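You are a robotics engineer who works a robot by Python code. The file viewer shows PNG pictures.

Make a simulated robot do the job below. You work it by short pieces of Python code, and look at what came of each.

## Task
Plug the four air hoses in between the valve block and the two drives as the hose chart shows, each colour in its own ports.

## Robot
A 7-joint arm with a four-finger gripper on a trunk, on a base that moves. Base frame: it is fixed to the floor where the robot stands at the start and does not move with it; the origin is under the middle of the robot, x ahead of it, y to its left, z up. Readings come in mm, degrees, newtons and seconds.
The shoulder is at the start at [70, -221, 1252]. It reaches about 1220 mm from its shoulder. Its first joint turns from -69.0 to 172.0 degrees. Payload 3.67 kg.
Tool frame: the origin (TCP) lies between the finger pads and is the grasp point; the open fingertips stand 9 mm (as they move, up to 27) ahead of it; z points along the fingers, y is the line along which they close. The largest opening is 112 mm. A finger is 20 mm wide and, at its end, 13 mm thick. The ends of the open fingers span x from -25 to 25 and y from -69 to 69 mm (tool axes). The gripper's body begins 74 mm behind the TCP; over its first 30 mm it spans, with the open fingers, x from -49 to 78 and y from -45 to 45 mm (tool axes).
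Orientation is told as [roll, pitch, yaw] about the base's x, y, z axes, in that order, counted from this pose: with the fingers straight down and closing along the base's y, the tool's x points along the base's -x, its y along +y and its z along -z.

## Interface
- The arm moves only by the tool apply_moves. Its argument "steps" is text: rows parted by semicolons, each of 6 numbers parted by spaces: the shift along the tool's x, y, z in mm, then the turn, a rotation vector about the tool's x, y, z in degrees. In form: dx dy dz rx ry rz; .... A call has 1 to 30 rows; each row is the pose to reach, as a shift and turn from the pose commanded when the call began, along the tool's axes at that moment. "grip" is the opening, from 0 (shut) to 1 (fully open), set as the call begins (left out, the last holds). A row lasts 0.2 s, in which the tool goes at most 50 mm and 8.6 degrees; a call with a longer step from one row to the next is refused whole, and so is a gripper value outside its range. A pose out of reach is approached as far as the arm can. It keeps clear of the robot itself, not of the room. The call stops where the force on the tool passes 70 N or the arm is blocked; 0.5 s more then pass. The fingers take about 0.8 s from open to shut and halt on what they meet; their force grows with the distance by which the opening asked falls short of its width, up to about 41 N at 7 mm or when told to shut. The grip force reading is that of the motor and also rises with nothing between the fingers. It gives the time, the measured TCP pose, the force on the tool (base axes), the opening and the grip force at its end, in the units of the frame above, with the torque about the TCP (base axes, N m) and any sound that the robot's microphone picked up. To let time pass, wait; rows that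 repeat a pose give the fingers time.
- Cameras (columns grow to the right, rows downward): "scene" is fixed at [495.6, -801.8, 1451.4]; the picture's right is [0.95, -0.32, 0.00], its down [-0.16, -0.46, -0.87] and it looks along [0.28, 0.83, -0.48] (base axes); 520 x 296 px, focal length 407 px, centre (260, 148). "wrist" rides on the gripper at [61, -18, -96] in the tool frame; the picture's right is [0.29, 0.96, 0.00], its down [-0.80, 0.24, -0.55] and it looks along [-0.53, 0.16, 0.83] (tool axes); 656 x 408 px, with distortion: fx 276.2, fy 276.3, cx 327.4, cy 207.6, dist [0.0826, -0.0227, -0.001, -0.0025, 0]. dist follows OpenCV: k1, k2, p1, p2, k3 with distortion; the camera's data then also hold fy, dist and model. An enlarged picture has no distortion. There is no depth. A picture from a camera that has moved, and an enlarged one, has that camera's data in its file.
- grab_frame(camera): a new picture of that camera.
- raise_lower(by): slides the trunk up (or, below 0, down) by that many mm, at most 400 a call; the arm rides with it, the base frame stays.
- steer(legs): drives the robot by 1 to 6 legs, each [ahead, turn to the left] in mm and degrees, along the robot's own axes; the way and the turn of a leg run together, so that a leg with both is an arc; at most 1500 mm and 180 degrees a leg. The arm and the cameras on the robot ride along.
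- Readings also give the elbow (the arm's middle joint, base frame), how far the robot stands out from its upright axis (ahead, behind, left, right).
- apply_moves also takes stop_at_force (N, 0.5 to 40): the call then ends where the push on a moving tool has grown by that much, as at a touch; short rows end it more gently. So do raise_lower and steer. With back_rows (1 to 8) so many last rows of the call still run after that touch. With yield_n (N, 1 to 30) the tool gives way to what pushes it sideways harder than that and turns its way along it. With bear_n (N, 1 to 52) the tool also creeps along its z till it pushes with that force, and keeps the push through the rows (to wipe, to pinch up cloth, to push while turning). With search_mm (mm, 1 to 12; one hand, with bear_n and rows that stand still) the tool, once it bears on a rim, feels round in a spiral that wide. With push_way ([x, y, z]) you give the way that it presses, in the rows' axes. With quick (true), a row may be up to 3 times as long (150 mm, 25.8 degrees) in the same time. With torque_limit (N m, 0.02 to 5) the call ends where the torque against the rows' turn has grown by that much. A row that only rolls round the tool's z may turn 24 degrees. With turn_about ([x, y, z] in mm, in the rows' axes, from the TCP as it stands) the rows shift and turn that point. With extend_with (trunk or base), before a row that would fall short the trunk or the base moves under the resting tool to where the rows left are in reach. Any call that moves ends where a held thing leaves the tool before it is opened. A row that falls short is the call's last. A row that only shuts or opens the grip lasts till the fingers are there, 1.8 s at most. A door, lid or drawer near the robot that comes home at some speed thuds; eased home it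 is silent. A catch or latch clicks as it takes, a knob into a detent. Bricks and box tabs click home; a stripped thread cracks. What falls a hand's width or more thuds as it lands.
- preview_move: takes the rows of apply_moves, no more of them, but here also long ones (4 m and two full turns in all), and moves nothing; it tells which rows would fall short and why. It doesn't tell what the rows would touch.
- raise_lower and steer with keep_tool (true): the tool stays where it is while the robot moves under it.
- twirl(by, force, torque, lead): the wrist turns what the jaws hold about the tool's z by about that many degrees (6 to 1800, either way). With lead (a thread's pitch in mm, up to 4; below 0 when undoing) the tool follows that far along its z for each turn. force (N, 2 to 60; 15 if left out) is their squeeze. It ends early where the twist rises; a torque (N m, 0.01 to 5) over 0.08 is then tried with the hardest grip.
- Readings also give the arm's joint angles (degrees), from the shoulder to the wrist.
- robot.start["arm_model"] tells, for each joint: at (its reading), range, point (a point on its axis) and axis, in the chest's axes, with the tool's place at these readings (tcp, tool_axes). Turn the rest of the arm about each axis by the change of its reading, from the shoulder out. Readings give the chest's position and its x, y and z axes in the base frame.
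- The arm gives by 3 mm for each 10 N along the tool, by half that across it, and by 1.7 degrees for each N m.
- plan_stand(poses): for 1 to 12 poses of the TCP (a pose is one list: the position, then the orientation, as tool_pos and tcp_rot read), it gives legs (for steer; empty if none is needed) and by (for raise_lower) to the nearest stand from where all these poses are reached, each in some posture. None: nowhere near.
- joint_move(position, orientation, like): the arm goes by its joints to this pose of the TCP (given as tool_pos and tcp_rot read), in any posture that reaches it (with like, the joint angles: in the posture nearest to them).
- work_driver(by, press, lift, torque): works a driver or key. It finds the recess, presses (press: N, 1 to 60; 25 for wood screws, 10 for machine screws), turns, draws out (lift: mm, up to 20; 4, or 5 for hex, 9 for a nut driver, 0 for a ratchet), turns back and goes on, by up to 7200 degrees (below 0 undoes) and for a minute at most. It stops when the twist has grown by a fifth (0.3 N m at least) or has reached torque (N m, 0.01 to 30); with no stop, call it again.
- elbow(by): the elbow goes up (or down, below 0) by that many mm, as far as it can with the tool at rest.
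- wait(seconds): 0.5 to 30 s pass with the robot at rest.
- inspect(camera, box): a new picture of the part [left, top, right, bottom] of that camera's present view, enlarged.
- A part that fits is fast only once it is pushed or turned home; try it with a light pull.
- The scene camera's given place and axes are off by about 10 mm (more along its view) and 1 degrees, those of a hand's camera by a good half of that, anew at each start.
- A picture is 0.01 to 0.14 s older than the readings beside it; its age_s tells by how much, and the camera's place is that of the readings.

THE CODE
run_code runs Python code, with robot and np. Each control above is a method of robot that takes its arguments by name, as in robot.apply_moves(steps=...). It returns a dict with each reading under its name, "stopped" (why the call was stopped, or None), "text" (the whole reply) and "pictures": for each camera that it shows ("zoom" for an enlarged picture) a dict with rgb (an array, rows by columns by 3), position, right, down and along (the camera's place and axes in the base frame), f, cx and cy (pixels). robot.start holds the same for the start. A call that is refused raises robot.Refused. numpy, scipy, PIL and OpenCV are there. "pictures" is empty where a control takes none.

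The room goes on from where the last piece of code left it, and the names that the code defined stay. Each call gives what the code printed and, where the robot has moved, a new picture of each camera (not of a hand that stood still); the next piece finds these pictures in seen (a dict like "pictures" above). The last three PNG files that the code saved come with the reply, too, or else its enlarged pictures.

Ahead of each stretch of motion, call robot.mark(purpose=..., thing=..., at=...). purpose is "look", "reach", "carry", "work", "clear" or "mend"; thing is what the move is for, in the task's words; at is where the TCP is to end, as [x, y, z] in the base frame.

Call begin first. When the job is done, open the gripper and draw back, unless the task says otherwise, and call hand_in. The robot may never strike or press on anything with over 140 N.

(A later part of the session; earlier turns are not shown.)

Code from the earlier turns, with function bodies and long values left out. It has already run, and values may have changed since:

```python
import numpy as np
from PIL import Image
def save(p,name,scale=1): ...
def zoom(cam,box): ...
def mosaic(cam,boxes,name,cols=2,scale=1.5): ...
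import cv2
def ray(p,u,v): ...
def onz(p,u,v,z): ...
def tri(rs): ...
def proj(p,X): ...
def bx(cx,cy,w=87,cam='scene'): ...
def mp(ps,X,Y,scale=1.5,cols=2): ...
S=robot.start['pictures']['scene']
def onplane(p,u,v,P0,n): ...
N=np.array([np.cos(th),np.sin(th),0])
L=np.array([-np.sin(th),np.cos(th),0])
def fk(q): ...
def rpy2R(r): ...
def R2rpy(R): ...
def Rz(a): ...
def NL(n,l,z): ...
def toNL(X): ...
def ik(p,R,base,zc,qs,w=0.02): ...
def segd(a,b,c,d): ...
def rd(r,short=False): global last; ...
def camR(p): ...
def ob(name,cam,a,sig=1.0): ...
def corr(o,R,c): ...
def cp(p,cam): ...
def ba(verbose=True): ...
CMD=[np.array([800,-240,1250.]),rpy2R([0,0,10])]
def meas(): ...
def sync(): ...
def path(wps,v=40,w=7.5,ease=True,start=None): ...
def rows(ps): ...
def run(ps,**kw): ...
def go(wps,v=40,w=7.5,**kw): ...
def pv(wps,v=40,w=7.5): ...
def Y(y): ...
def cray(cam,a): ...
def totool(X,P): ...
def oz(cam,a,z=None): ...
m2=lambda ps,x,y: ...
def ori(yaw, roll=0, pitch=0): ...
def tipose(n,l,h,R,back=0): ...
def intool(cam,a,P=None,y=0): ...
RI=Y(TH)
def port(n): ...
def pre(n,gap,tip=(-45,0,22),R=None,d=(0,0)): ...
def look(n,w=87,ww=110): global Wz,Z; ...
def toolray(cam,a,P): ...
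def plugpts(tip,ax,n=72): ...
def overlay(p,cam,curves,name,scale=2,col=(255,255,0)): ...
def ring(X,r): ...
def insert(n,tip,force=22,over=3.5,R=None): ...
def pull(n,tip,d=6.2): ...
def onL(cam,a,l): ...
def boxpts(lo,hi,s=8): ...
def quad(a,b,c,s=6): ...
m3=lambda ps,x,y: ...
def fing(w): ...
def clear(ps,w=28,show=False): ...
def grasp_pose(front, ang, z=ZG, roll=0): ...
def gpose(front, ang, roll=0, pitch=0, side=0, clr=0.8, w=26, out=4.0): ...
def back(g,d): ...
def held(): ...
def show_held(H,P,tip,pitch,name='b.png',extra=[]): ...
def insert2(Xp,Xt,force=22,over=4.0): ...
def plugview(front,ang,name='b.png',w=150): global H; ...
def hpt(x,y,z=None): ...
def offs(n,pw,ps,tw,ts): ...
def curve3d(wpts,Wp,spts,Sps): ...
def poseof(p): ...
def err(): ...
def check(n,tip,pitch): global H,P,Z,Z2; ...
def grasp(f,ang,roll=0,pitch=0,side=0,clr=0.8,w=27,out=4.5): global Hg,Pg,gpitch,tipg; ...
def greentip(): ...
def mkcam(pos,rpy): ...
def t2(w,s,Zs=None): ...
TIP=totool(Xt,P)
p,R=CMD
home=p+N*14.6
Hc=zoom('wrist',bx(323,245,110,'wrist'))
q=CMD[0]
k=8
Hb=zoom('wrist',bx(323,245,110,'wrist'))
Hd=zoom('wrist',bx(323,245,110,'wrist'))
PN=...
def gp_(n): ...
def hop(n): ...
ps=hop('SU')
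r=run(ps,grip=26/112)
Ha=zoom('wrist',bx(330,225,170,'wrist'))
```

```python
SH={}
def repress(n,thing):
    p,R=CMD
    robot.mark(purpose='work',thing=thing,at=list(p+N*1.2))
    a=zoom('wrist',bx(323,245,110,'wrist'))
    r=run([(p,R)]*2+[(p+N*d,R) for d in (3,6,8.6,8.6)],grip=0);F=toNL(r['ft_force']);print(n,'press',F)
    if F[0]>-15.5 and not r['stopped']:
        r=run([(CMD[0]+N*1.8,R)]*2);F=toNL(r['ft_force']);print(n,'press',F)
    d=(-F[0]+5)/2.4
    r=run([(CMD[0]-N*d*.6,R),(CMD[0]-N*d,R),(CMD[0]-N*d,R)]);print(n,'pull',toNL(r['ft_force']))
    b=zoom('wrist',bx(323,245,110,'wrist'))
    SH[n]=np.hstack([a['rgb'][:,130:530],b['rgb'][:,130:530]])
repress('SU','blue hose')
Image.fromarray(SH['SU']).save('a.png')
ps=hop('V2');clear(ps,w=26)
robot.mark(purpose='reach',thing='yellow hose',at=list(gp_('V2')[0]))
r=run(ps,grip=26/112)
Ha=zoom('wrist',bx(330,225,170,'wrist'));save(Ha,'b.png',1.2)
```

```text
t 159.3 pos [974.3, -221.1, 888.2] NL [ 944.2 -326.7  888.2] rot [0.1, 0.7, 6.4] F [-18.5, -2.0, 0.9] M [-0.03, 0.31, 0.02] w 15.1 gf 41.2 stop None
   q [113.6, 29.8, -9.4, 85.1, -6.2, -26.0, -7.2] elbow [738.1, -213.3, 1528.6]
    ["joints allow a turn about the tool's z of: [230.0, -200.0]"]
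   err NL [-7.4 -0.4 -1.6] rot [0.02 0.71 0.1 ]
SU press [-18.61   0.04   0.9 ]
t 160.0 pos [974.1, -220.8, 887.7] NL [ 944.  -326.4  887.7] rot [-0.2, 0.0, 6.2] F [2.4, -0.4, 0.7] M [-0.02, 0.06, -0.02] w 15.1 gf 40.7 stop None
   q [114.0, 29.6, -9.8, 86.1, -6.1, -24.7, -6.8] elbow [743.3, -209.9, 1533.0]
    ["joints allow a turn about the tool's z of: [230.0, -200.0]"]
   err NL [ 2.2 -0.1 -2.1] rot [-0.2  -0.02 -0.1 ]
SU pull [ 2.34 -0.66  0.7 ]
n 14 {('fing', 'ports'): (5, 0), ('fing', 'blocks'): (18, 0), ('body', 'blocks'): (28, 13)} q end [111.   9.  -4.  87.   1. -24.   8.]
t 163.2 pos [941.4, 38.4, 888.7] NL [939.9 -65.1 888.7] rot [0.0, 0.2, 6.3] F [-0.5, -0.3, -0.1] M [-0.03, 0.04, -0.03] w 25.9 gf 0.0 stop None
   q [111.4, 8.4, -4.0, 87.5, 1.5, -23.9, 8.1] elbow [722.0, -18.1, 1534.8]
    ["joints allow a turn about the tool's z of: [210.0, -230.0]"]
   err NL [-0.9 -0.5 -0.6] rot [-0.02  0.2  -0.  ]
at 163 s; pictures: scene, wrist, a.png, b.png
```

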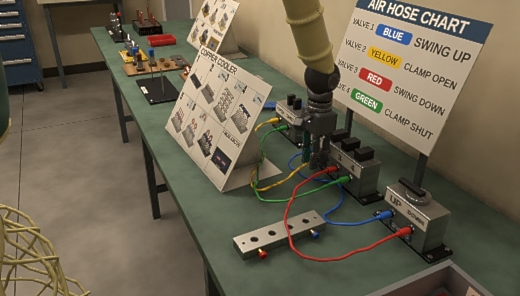

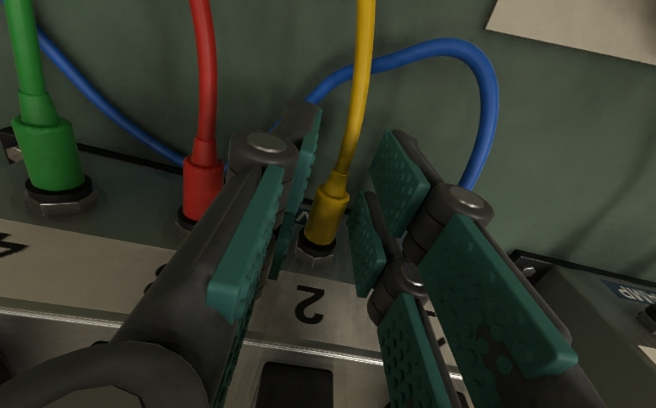

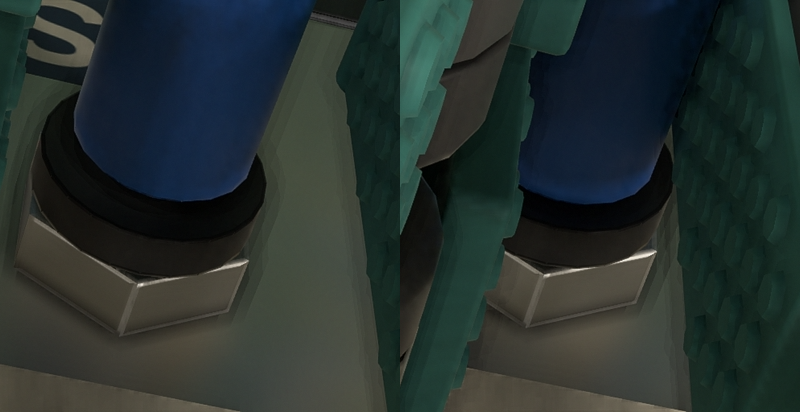

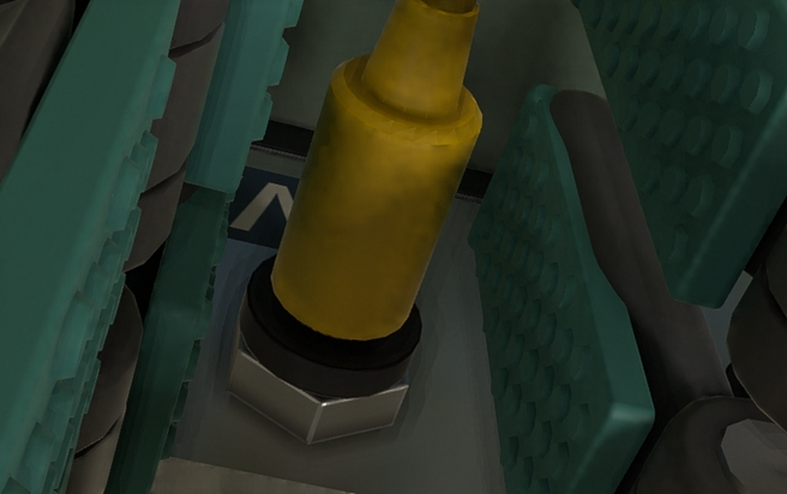

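```python
def repress(n,thing):
    p,R=CMD
    robot.mark(purpose='work',thing=thing,at=list(p+N*1.2))
    a=zoom('wrist',bx(323,245,110,'wrist'))
    r=run([(p,R)]*2+[(p+N*d,R) for d in (3,6,8.6,8.6)],grip=0);F=toNL(r['ft_force']);print(n,'press',F)
    if F[0]>-15.5 and not r['stopped']:
        r=run([(CMD[0]+N*1.8,R)]*2);F=toNL(r['ft_force']);print(n,'press',F)
    d=min(10.4,(-F[0]+6)/2.4)
    r=run([(CMD[0]-N*d*.6,R),(CMD[0]-N*d,R),(CMD[0]-N*d,R)]);print(n,'pull',toNL(r['ft_force']))
    b=zoom('wrist',bx(323,245,110,'wrist'))
    SH[n]=np.hstack([a['rgb'][:,130:530],b['rgb'][:,130:530]])
def visit(n,thing):
    ps=hop(n);clear(ps,w=26)
    robot.mark(purpose='reach',thing=thing,at=list(gp_(n)[0]))
    r=run(ps,grip=26/112)
    return (not r['stopped']) and np.linalg.norm(r['ft_force'])<3
repress('V2','yellow hose')
if visit('V1','blue hose'): repress('V1','blue hose')
Image.fromarray(np.vstack([SH[k] for k in('V2','V1') if k in SH])).save('a.png')
```

```text
t 164.7 pos [943.4, 39.2, 889.6] NL [942.  -64.6 889.6] rot [0.0, 0.8, 6.4] F [-20.5, -1.1, 3.4] M [0.0, 0.18, 0.08] w 14.8 gf 41.1 stop None
   q [111.1, 8.5, -3.8, 86.4, 1.4, -25.3, 7.8] elbow [723.2, -17.4, 1532.4]
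    ["joints allow a turn about the tool's z of: [210.0, -230.0]"]
   err NL [-7.4  0.   0.3] rot [-0.09  0.8   0.1 ]
V2 press [-20.5    1.16   3.4 ]
t 165.4 pos [943.1, 39.2, 889.1] NL [941.7 -64.5 889.1] rot [0.0, 0.1, 6.2] F [4.2, 1.4, -0.3] M [0.03, 0.01, 0.08] w 14.8 gf 41.0 stop None
   q [111.5, 8.4, -4.0, 87.5, 1.5, -23.8, 8.0] elbow [722.2, -14.3, 1536.0]
    ["joints allow a turn about the tool's z of: [210.0, -230.0]"]
   err NL [ 2.7  0.1 -0.2] rot [-0.01  0.1  -0.1 ]
V2 pull [ 4.33  0.93 -0.3 ]
n 7 {('fing', 'ports'): (8, 0), ('fing', 'blocks'): (20, 0), ('body', 'blocks'): (28, 6), ('body', 'sign'): (33, 3)} q end [111.   4.  -3.  86.   3. -25.  11.]
t 167.4 pos [936.0, 94.1, 889.5] NL [940.7  -9.2 889.5] rot [0.0, 0.1, 6.2] F [-0.6, -0.8, 0.1] M [0.02, 0.0, -0.03] w 26.4 gf 0.1 stop None
   q [110.6, 4.0, -2.9, 85.4, 3.0, -25.2, 11.1] elbow [711.2, 22.0, 1529.9]
    ["joints allow a turn about the tool's z of: [200.0, -230.0]"]
   err NL [-0.2  1.   0.8] rot [-0.01  0.1  -0.1 ]
t 169.0 pos [936.7, 93.6, 889.8] NL [941.3  -9.8 889.8] rot [-0.1, 1.0, 6.3] F [-22.3, -4.7, 3.6] M [-0.1, 0.29, -0.03] w 14.6 gf 40.7 stop None
   q [110.3, 4.2, -2.8, 84.5, 3.0, -26.8, 11.0] elbow [712.5, 19.6, 1525.8]
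    ["joints allow a turn about the tool's z of: [200.0, -230.0]"]
   err NL [-8.2  0.4  1.1] rot [-0.21  0.98  0.  ]
V1 press [-22.68  -2.22   3.6 ]
t 169.7 pos [936.4, 93.7, 889.5] NL [941.   -9.6 889.5] rot [0.0, 0.1, 6.2] F [2.6, -1.3, 0.2] M [-0.05, -0.02, -0.08] w 14.6 gf 40.7 stop None
   q [110.7, 4.0, -2.9, 85.7, 3.0, -25.1, 11.2] elbow [710.7, 18.9, 1532.2]
    ["joints allow a turn about the tool's z of: [200.0, -230.0]"]
   err NL [1.9 0.6 0.8] rot [-0.01  0.1  -0.1 ]
V1 pull [ 2.44 -1.58  0.2 ]
at 170 s; pictures: scene, wrist, a.png
```

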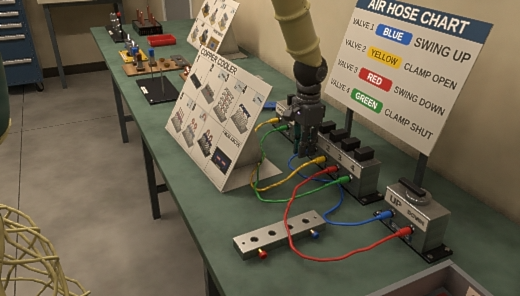

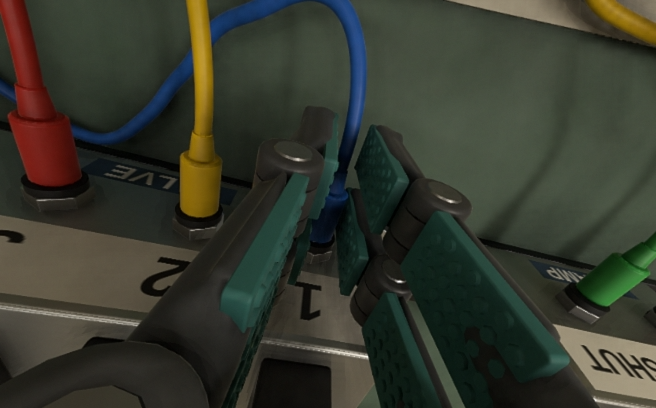

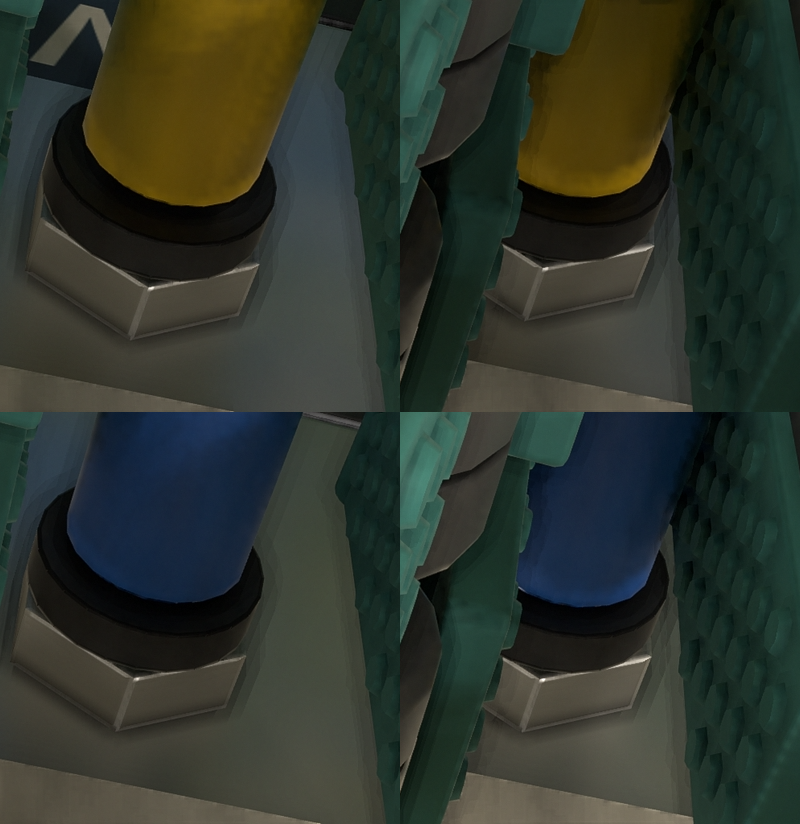

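```python
if visit('CS','green hose'):
    repress('CS','green hose')
    if visit('CO','yellow hose'): repress('CO','yellow hose')
Image.fromarray(np.vstack([SH[k] for k in('CS','CO') if k in SH])).save('a.png')
p=CMD[0]+N*2.5
wps=[(p+NL(-4,0,45),RI),(NL(935,190,1020),RI),(NL(925,165,1160),RI),(NL(850,90,1230),RI)]
ps=[(p,CMD[1])]+path(wps,v=42,start=(p,CMD[1]));clear(ps,w=45);pv(wps)
```

```text
n 10 {('fing', 'ports'): (7, 0), ('fing', 'blocks'): (19, 0), ('body', 'blocks'): (24, 9), ('body', 'sign'): (27, 3)} q end [108.  -7.  -1.  77.   6. -31.  20.]
t 172.2 pos [917.7, 247.0, 889.5] NL [939.3 144.8 889.5] rot [-0.1, 0.2, 6.2] F [0.0, 0.2, 0.3] M [0.0, -0.01, 0.02] w 26.4 gf 0.0 stop None
   q [107.6, -7.6, -1.1, 76.5, 6.4, -31.3, 20.1] elbow [671.9, 118.6, 1504.7]
    ["joints allow a turn about the tool's z of: [180.0, -230.0]"]
   err NL [0.1 1.2 0.9] rot [-0.12  0.19 -0.1 ]
t 173.7 pos [919.6, 246.6, 889.7] NL [941.1 144.2 889.7] rot [-0.2, 0.9, 6.1] F [-17.2, -3.0, 2.9] M [-0.04, 0.23, 0.02] w 14.9 gf 41.3 stop None
   q [107.2, -7.4, -1.1, 75.5, 6.3, -32.6, 19.9] elbow [672.1, 119.2, 1498.1]
    ["joints allow a turn about the tool's z of: [180.0, -230.0]"]
   err NL [-6.7  0.6  1.1] rot [-0.3   0.87 -0.2 ]
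CS press [-17.43  -1.09   2.9 ]
t 174.4 pos [919.3, 246.5, 889.2] NL [940.8 144.1 889.2] rot [0.0, 0.0, 6.3] F [4.6, 1.3, -0.5] M [0.05, -0.03, 0.1] w 14.9 gf 41.0 stop None
   q [107.7, -7.5, -1.0, 76.6, 6.4, -31.1, 19.9] elbow [672.4, 118.3, 1503.1]
    ["joints allow a turn about the tool's z of: [180.0, -230.0]"]
   err NL [2.8 0.5 0.6] rot [0. 0. 0.]
CS pull [ 4.71  0.79 -0.5 ]
n 7 {('fing', 'ports'): (8, 0), ('fing', 'blocks'): (19, 0), ('body', 'blocks'): (23, 0), ('body', 'sign'): (41, 3)} q end [106. -12.  -1.  72.   7. -34.  23.]
t 176.2 pos [909.8, 304.7, 887.7] NL [937.7 203.  887.7] rot [-0.1, 0.1, 6.3] F [-0.6, -0.1, -0.4] M [0.02, 0.0, -0.02] w 25.9 gf 0.0 stop None
   q [106.0, -11.6, -0.9, 71.7, 7.2, -34.4, 23.6] elbow [649.4, 154.6, 1486.5]
    ["joints allow a turn about the tool's z of: [170.0, -240.0]"]
   err NL [-0.9 -0.2 -0.9] rot [-0.11  0.09  0.  ]
t 178.1 pos [910.1, 305.4, 889.5] NL [938.1 203.7 889.5] rot [-0.1, 0.9, 6.4] F [-22.6, -2.8, 4.7] M [0.0, 0.21, 0.03] w 14.8 gf 40.7 stop None
   q [105.4, -11.4, -0.8, 70.5, 7.1, -35.8, 23.3] elbow [656.2, 150.4, 1482.2]
    ["joints allow a turn about the tool's z of: [170.0, -230.0]"]
   err NL [-9.1  0.5  0.9] rot [-0.2   0.88  0.1 ]
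CO press [-22.77  -0.3    4.7 ]
t 178.8 pos [909.9, 305.3, 889.1] NL [937.9 203.6 889.1] rot [0.0, 0.4, 6.5] F [3.2, 2.4, -0.1] M [0.03, 0.08, 0.08] w 14.8 gf 40.8 stop None
   q [106.0, -11.5, -0.7, 71.7, 7.2, -34.5, 23.3] elbow [653.9, 149.3, 1487.1]
    ["joints allow a turn about the tool's z of: [170.0, -240.0]"]
   err NL [1.1 0.4 0.5] rot [-0.04  0.4   0.2 ]
CO pull [ 3.44  2.03 -0.1 ]
n 12 {('fing', 'ports'): (13, 0), ('fing', 'blocks'): (21, 0), ('body', 'blocks'): (24, 0), ('body', 'sign'): (34, 3)} q end [145.  -6.   1. 102.   6. -42.  18.]
12 every row is in reach
at 179 s; pictures: scene, wrist, a.png
```

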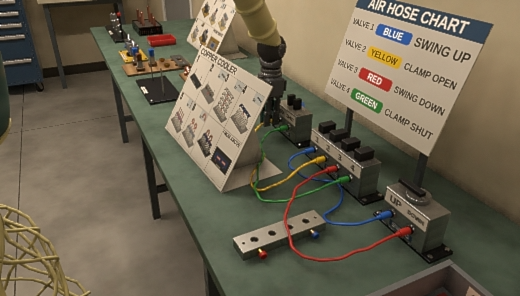

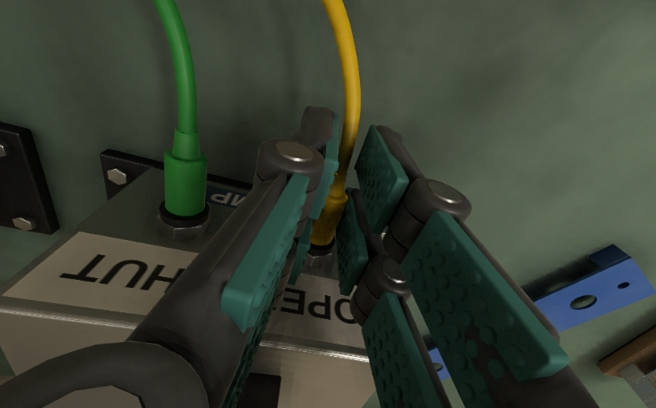

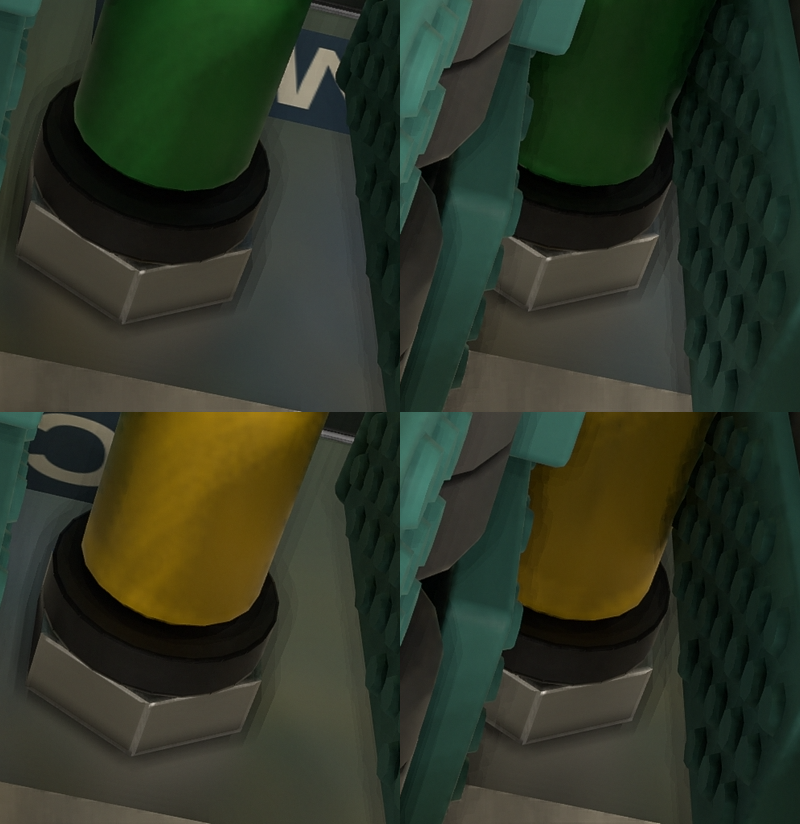

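```python
robot.mark(purpose='clear',thing='yellow hose',at=list(wps[-1][0]))
r=run(ps[:4],grip=0.28)
r=run(ps[4:],grip=1.0)
Z=mosaic('scene',[bx(282,120,70),bx(330,160,90),bx(400,220,90),bx(320,190,260)],'a.png')
S9=robot.grab_frame(camera='scene')['pictures']['scene']
Image.fromarray(np.hstack([S['rgb'],S9['rgb']])).resize((1560,444),Image.LANCZOS).save('b.png')
d=np.abs(cv2.GaussianBlur(S['rgb'],(3,3),0).astype(int)-cv2.GaussianBlur(S9['rgb'],(3,3),0).astype(int)).max(2)
Image.fromarray(np.clip(d*4,0,255).astype(np.uint8)).resize((1040,592)).save('c.png')
```

```text
t 180.7 pos [908.2, 294.4, 991.2] NL [935.  193.  991.2] rot [-0.3, -0.1, 6.4] F [-0.1, 0.6, 0.3] M [-0.02, 0.0, 0.0] w 31.3 gf 0.1 stop None
   q [116.1, -11.1, 0.3, 78.7, 7.3, -37.2, 22.7] elbow [630.3, 140.0, 1572.5]
    ["joints allow a turn about the tool's z of: [170.0, -240.0]"]
   err NL [-0.3 -2.1 -1.8] rot [-0.29 -0.13  0.1 ]
t 182.9 pos [835.7, 183.3, 1232.0] NL [ 850.8   90.5 1232. ] rot [0.0, 0.1, 6.4] F [-0.4, 0.4, 0.2] M [0.03, 0.0, -0.04] w 112.1 gf 0.0 stop None
   q [144.8, -5.8, 1.1, 102.4, 6.0, -42.3, 18.2] elbow [519.8, 30.7, 1783.4]
    ["joints allow a turn about the tool's z of: [40.0, -240.0]"]
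   err NL [0.8 0.5 2. ] rot [-0.01  0.1   0.1 ]
at 183 s; pictures: scene, wrist, a.png, b.png, c.png
```

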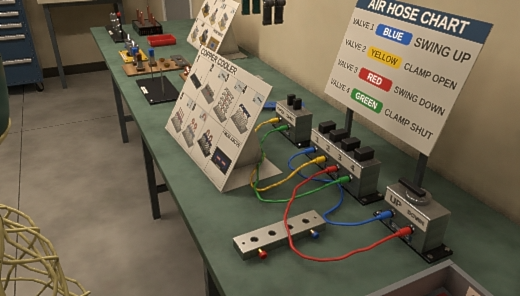

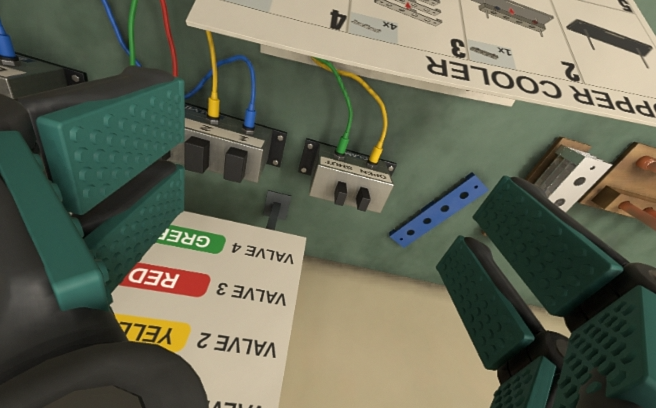

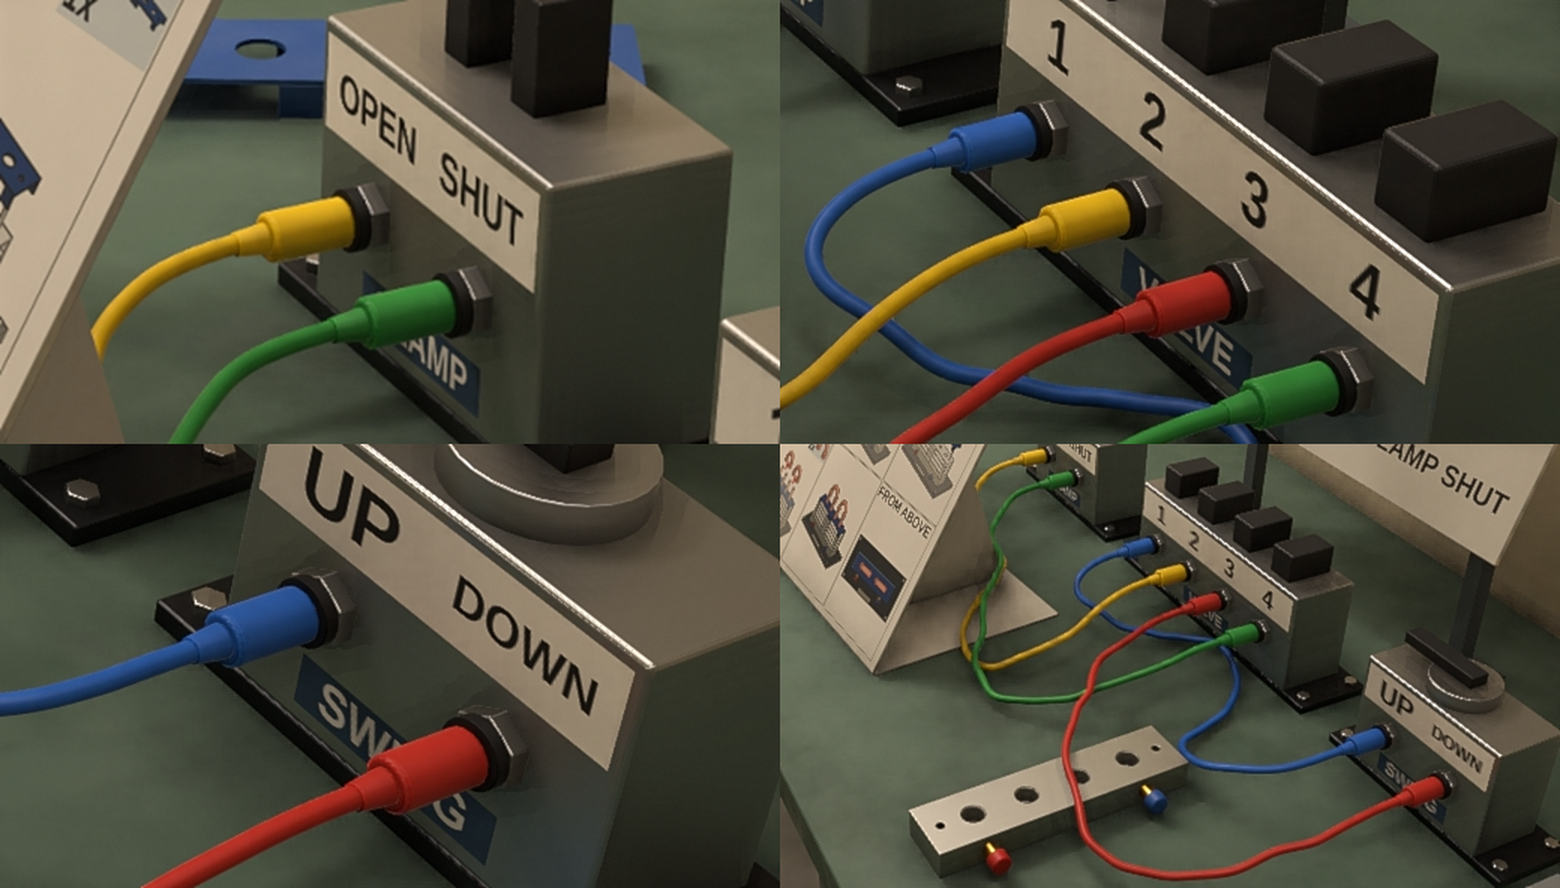

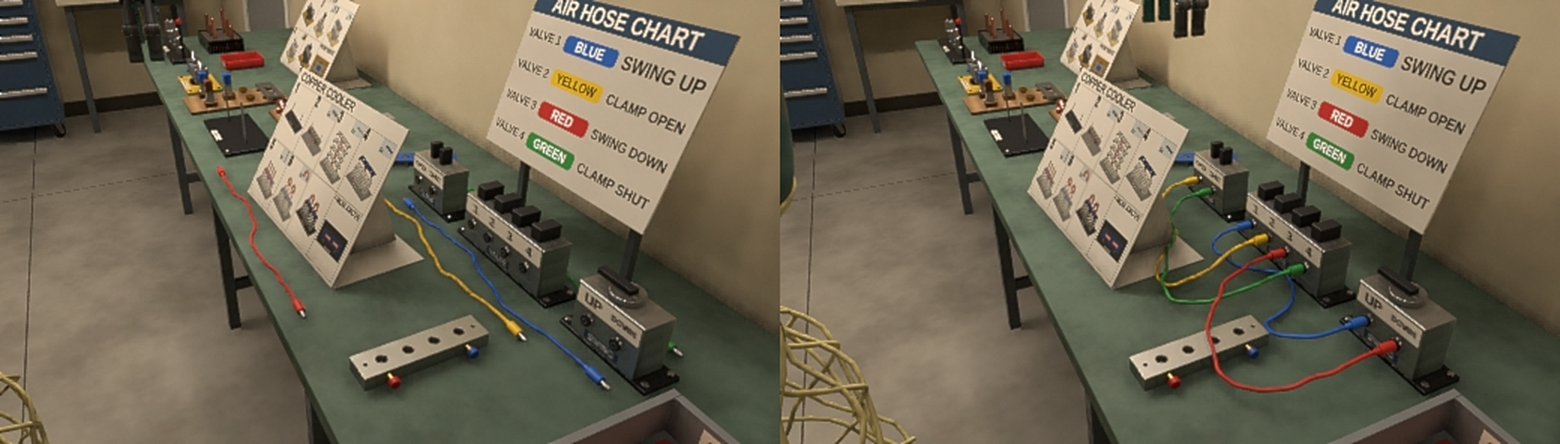

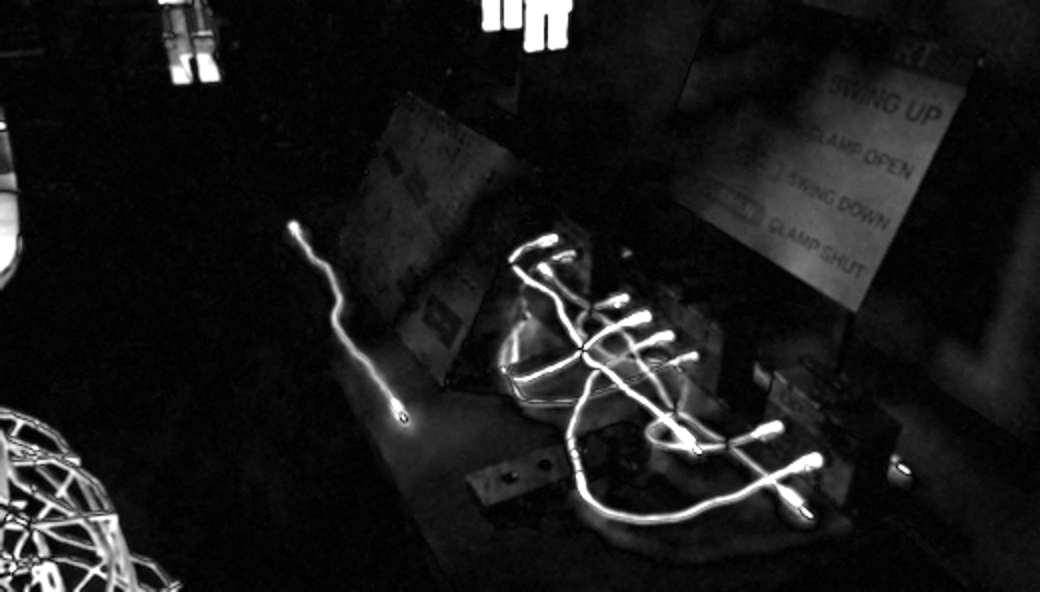

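Request:
hand_in()

```text
Handed in.
```

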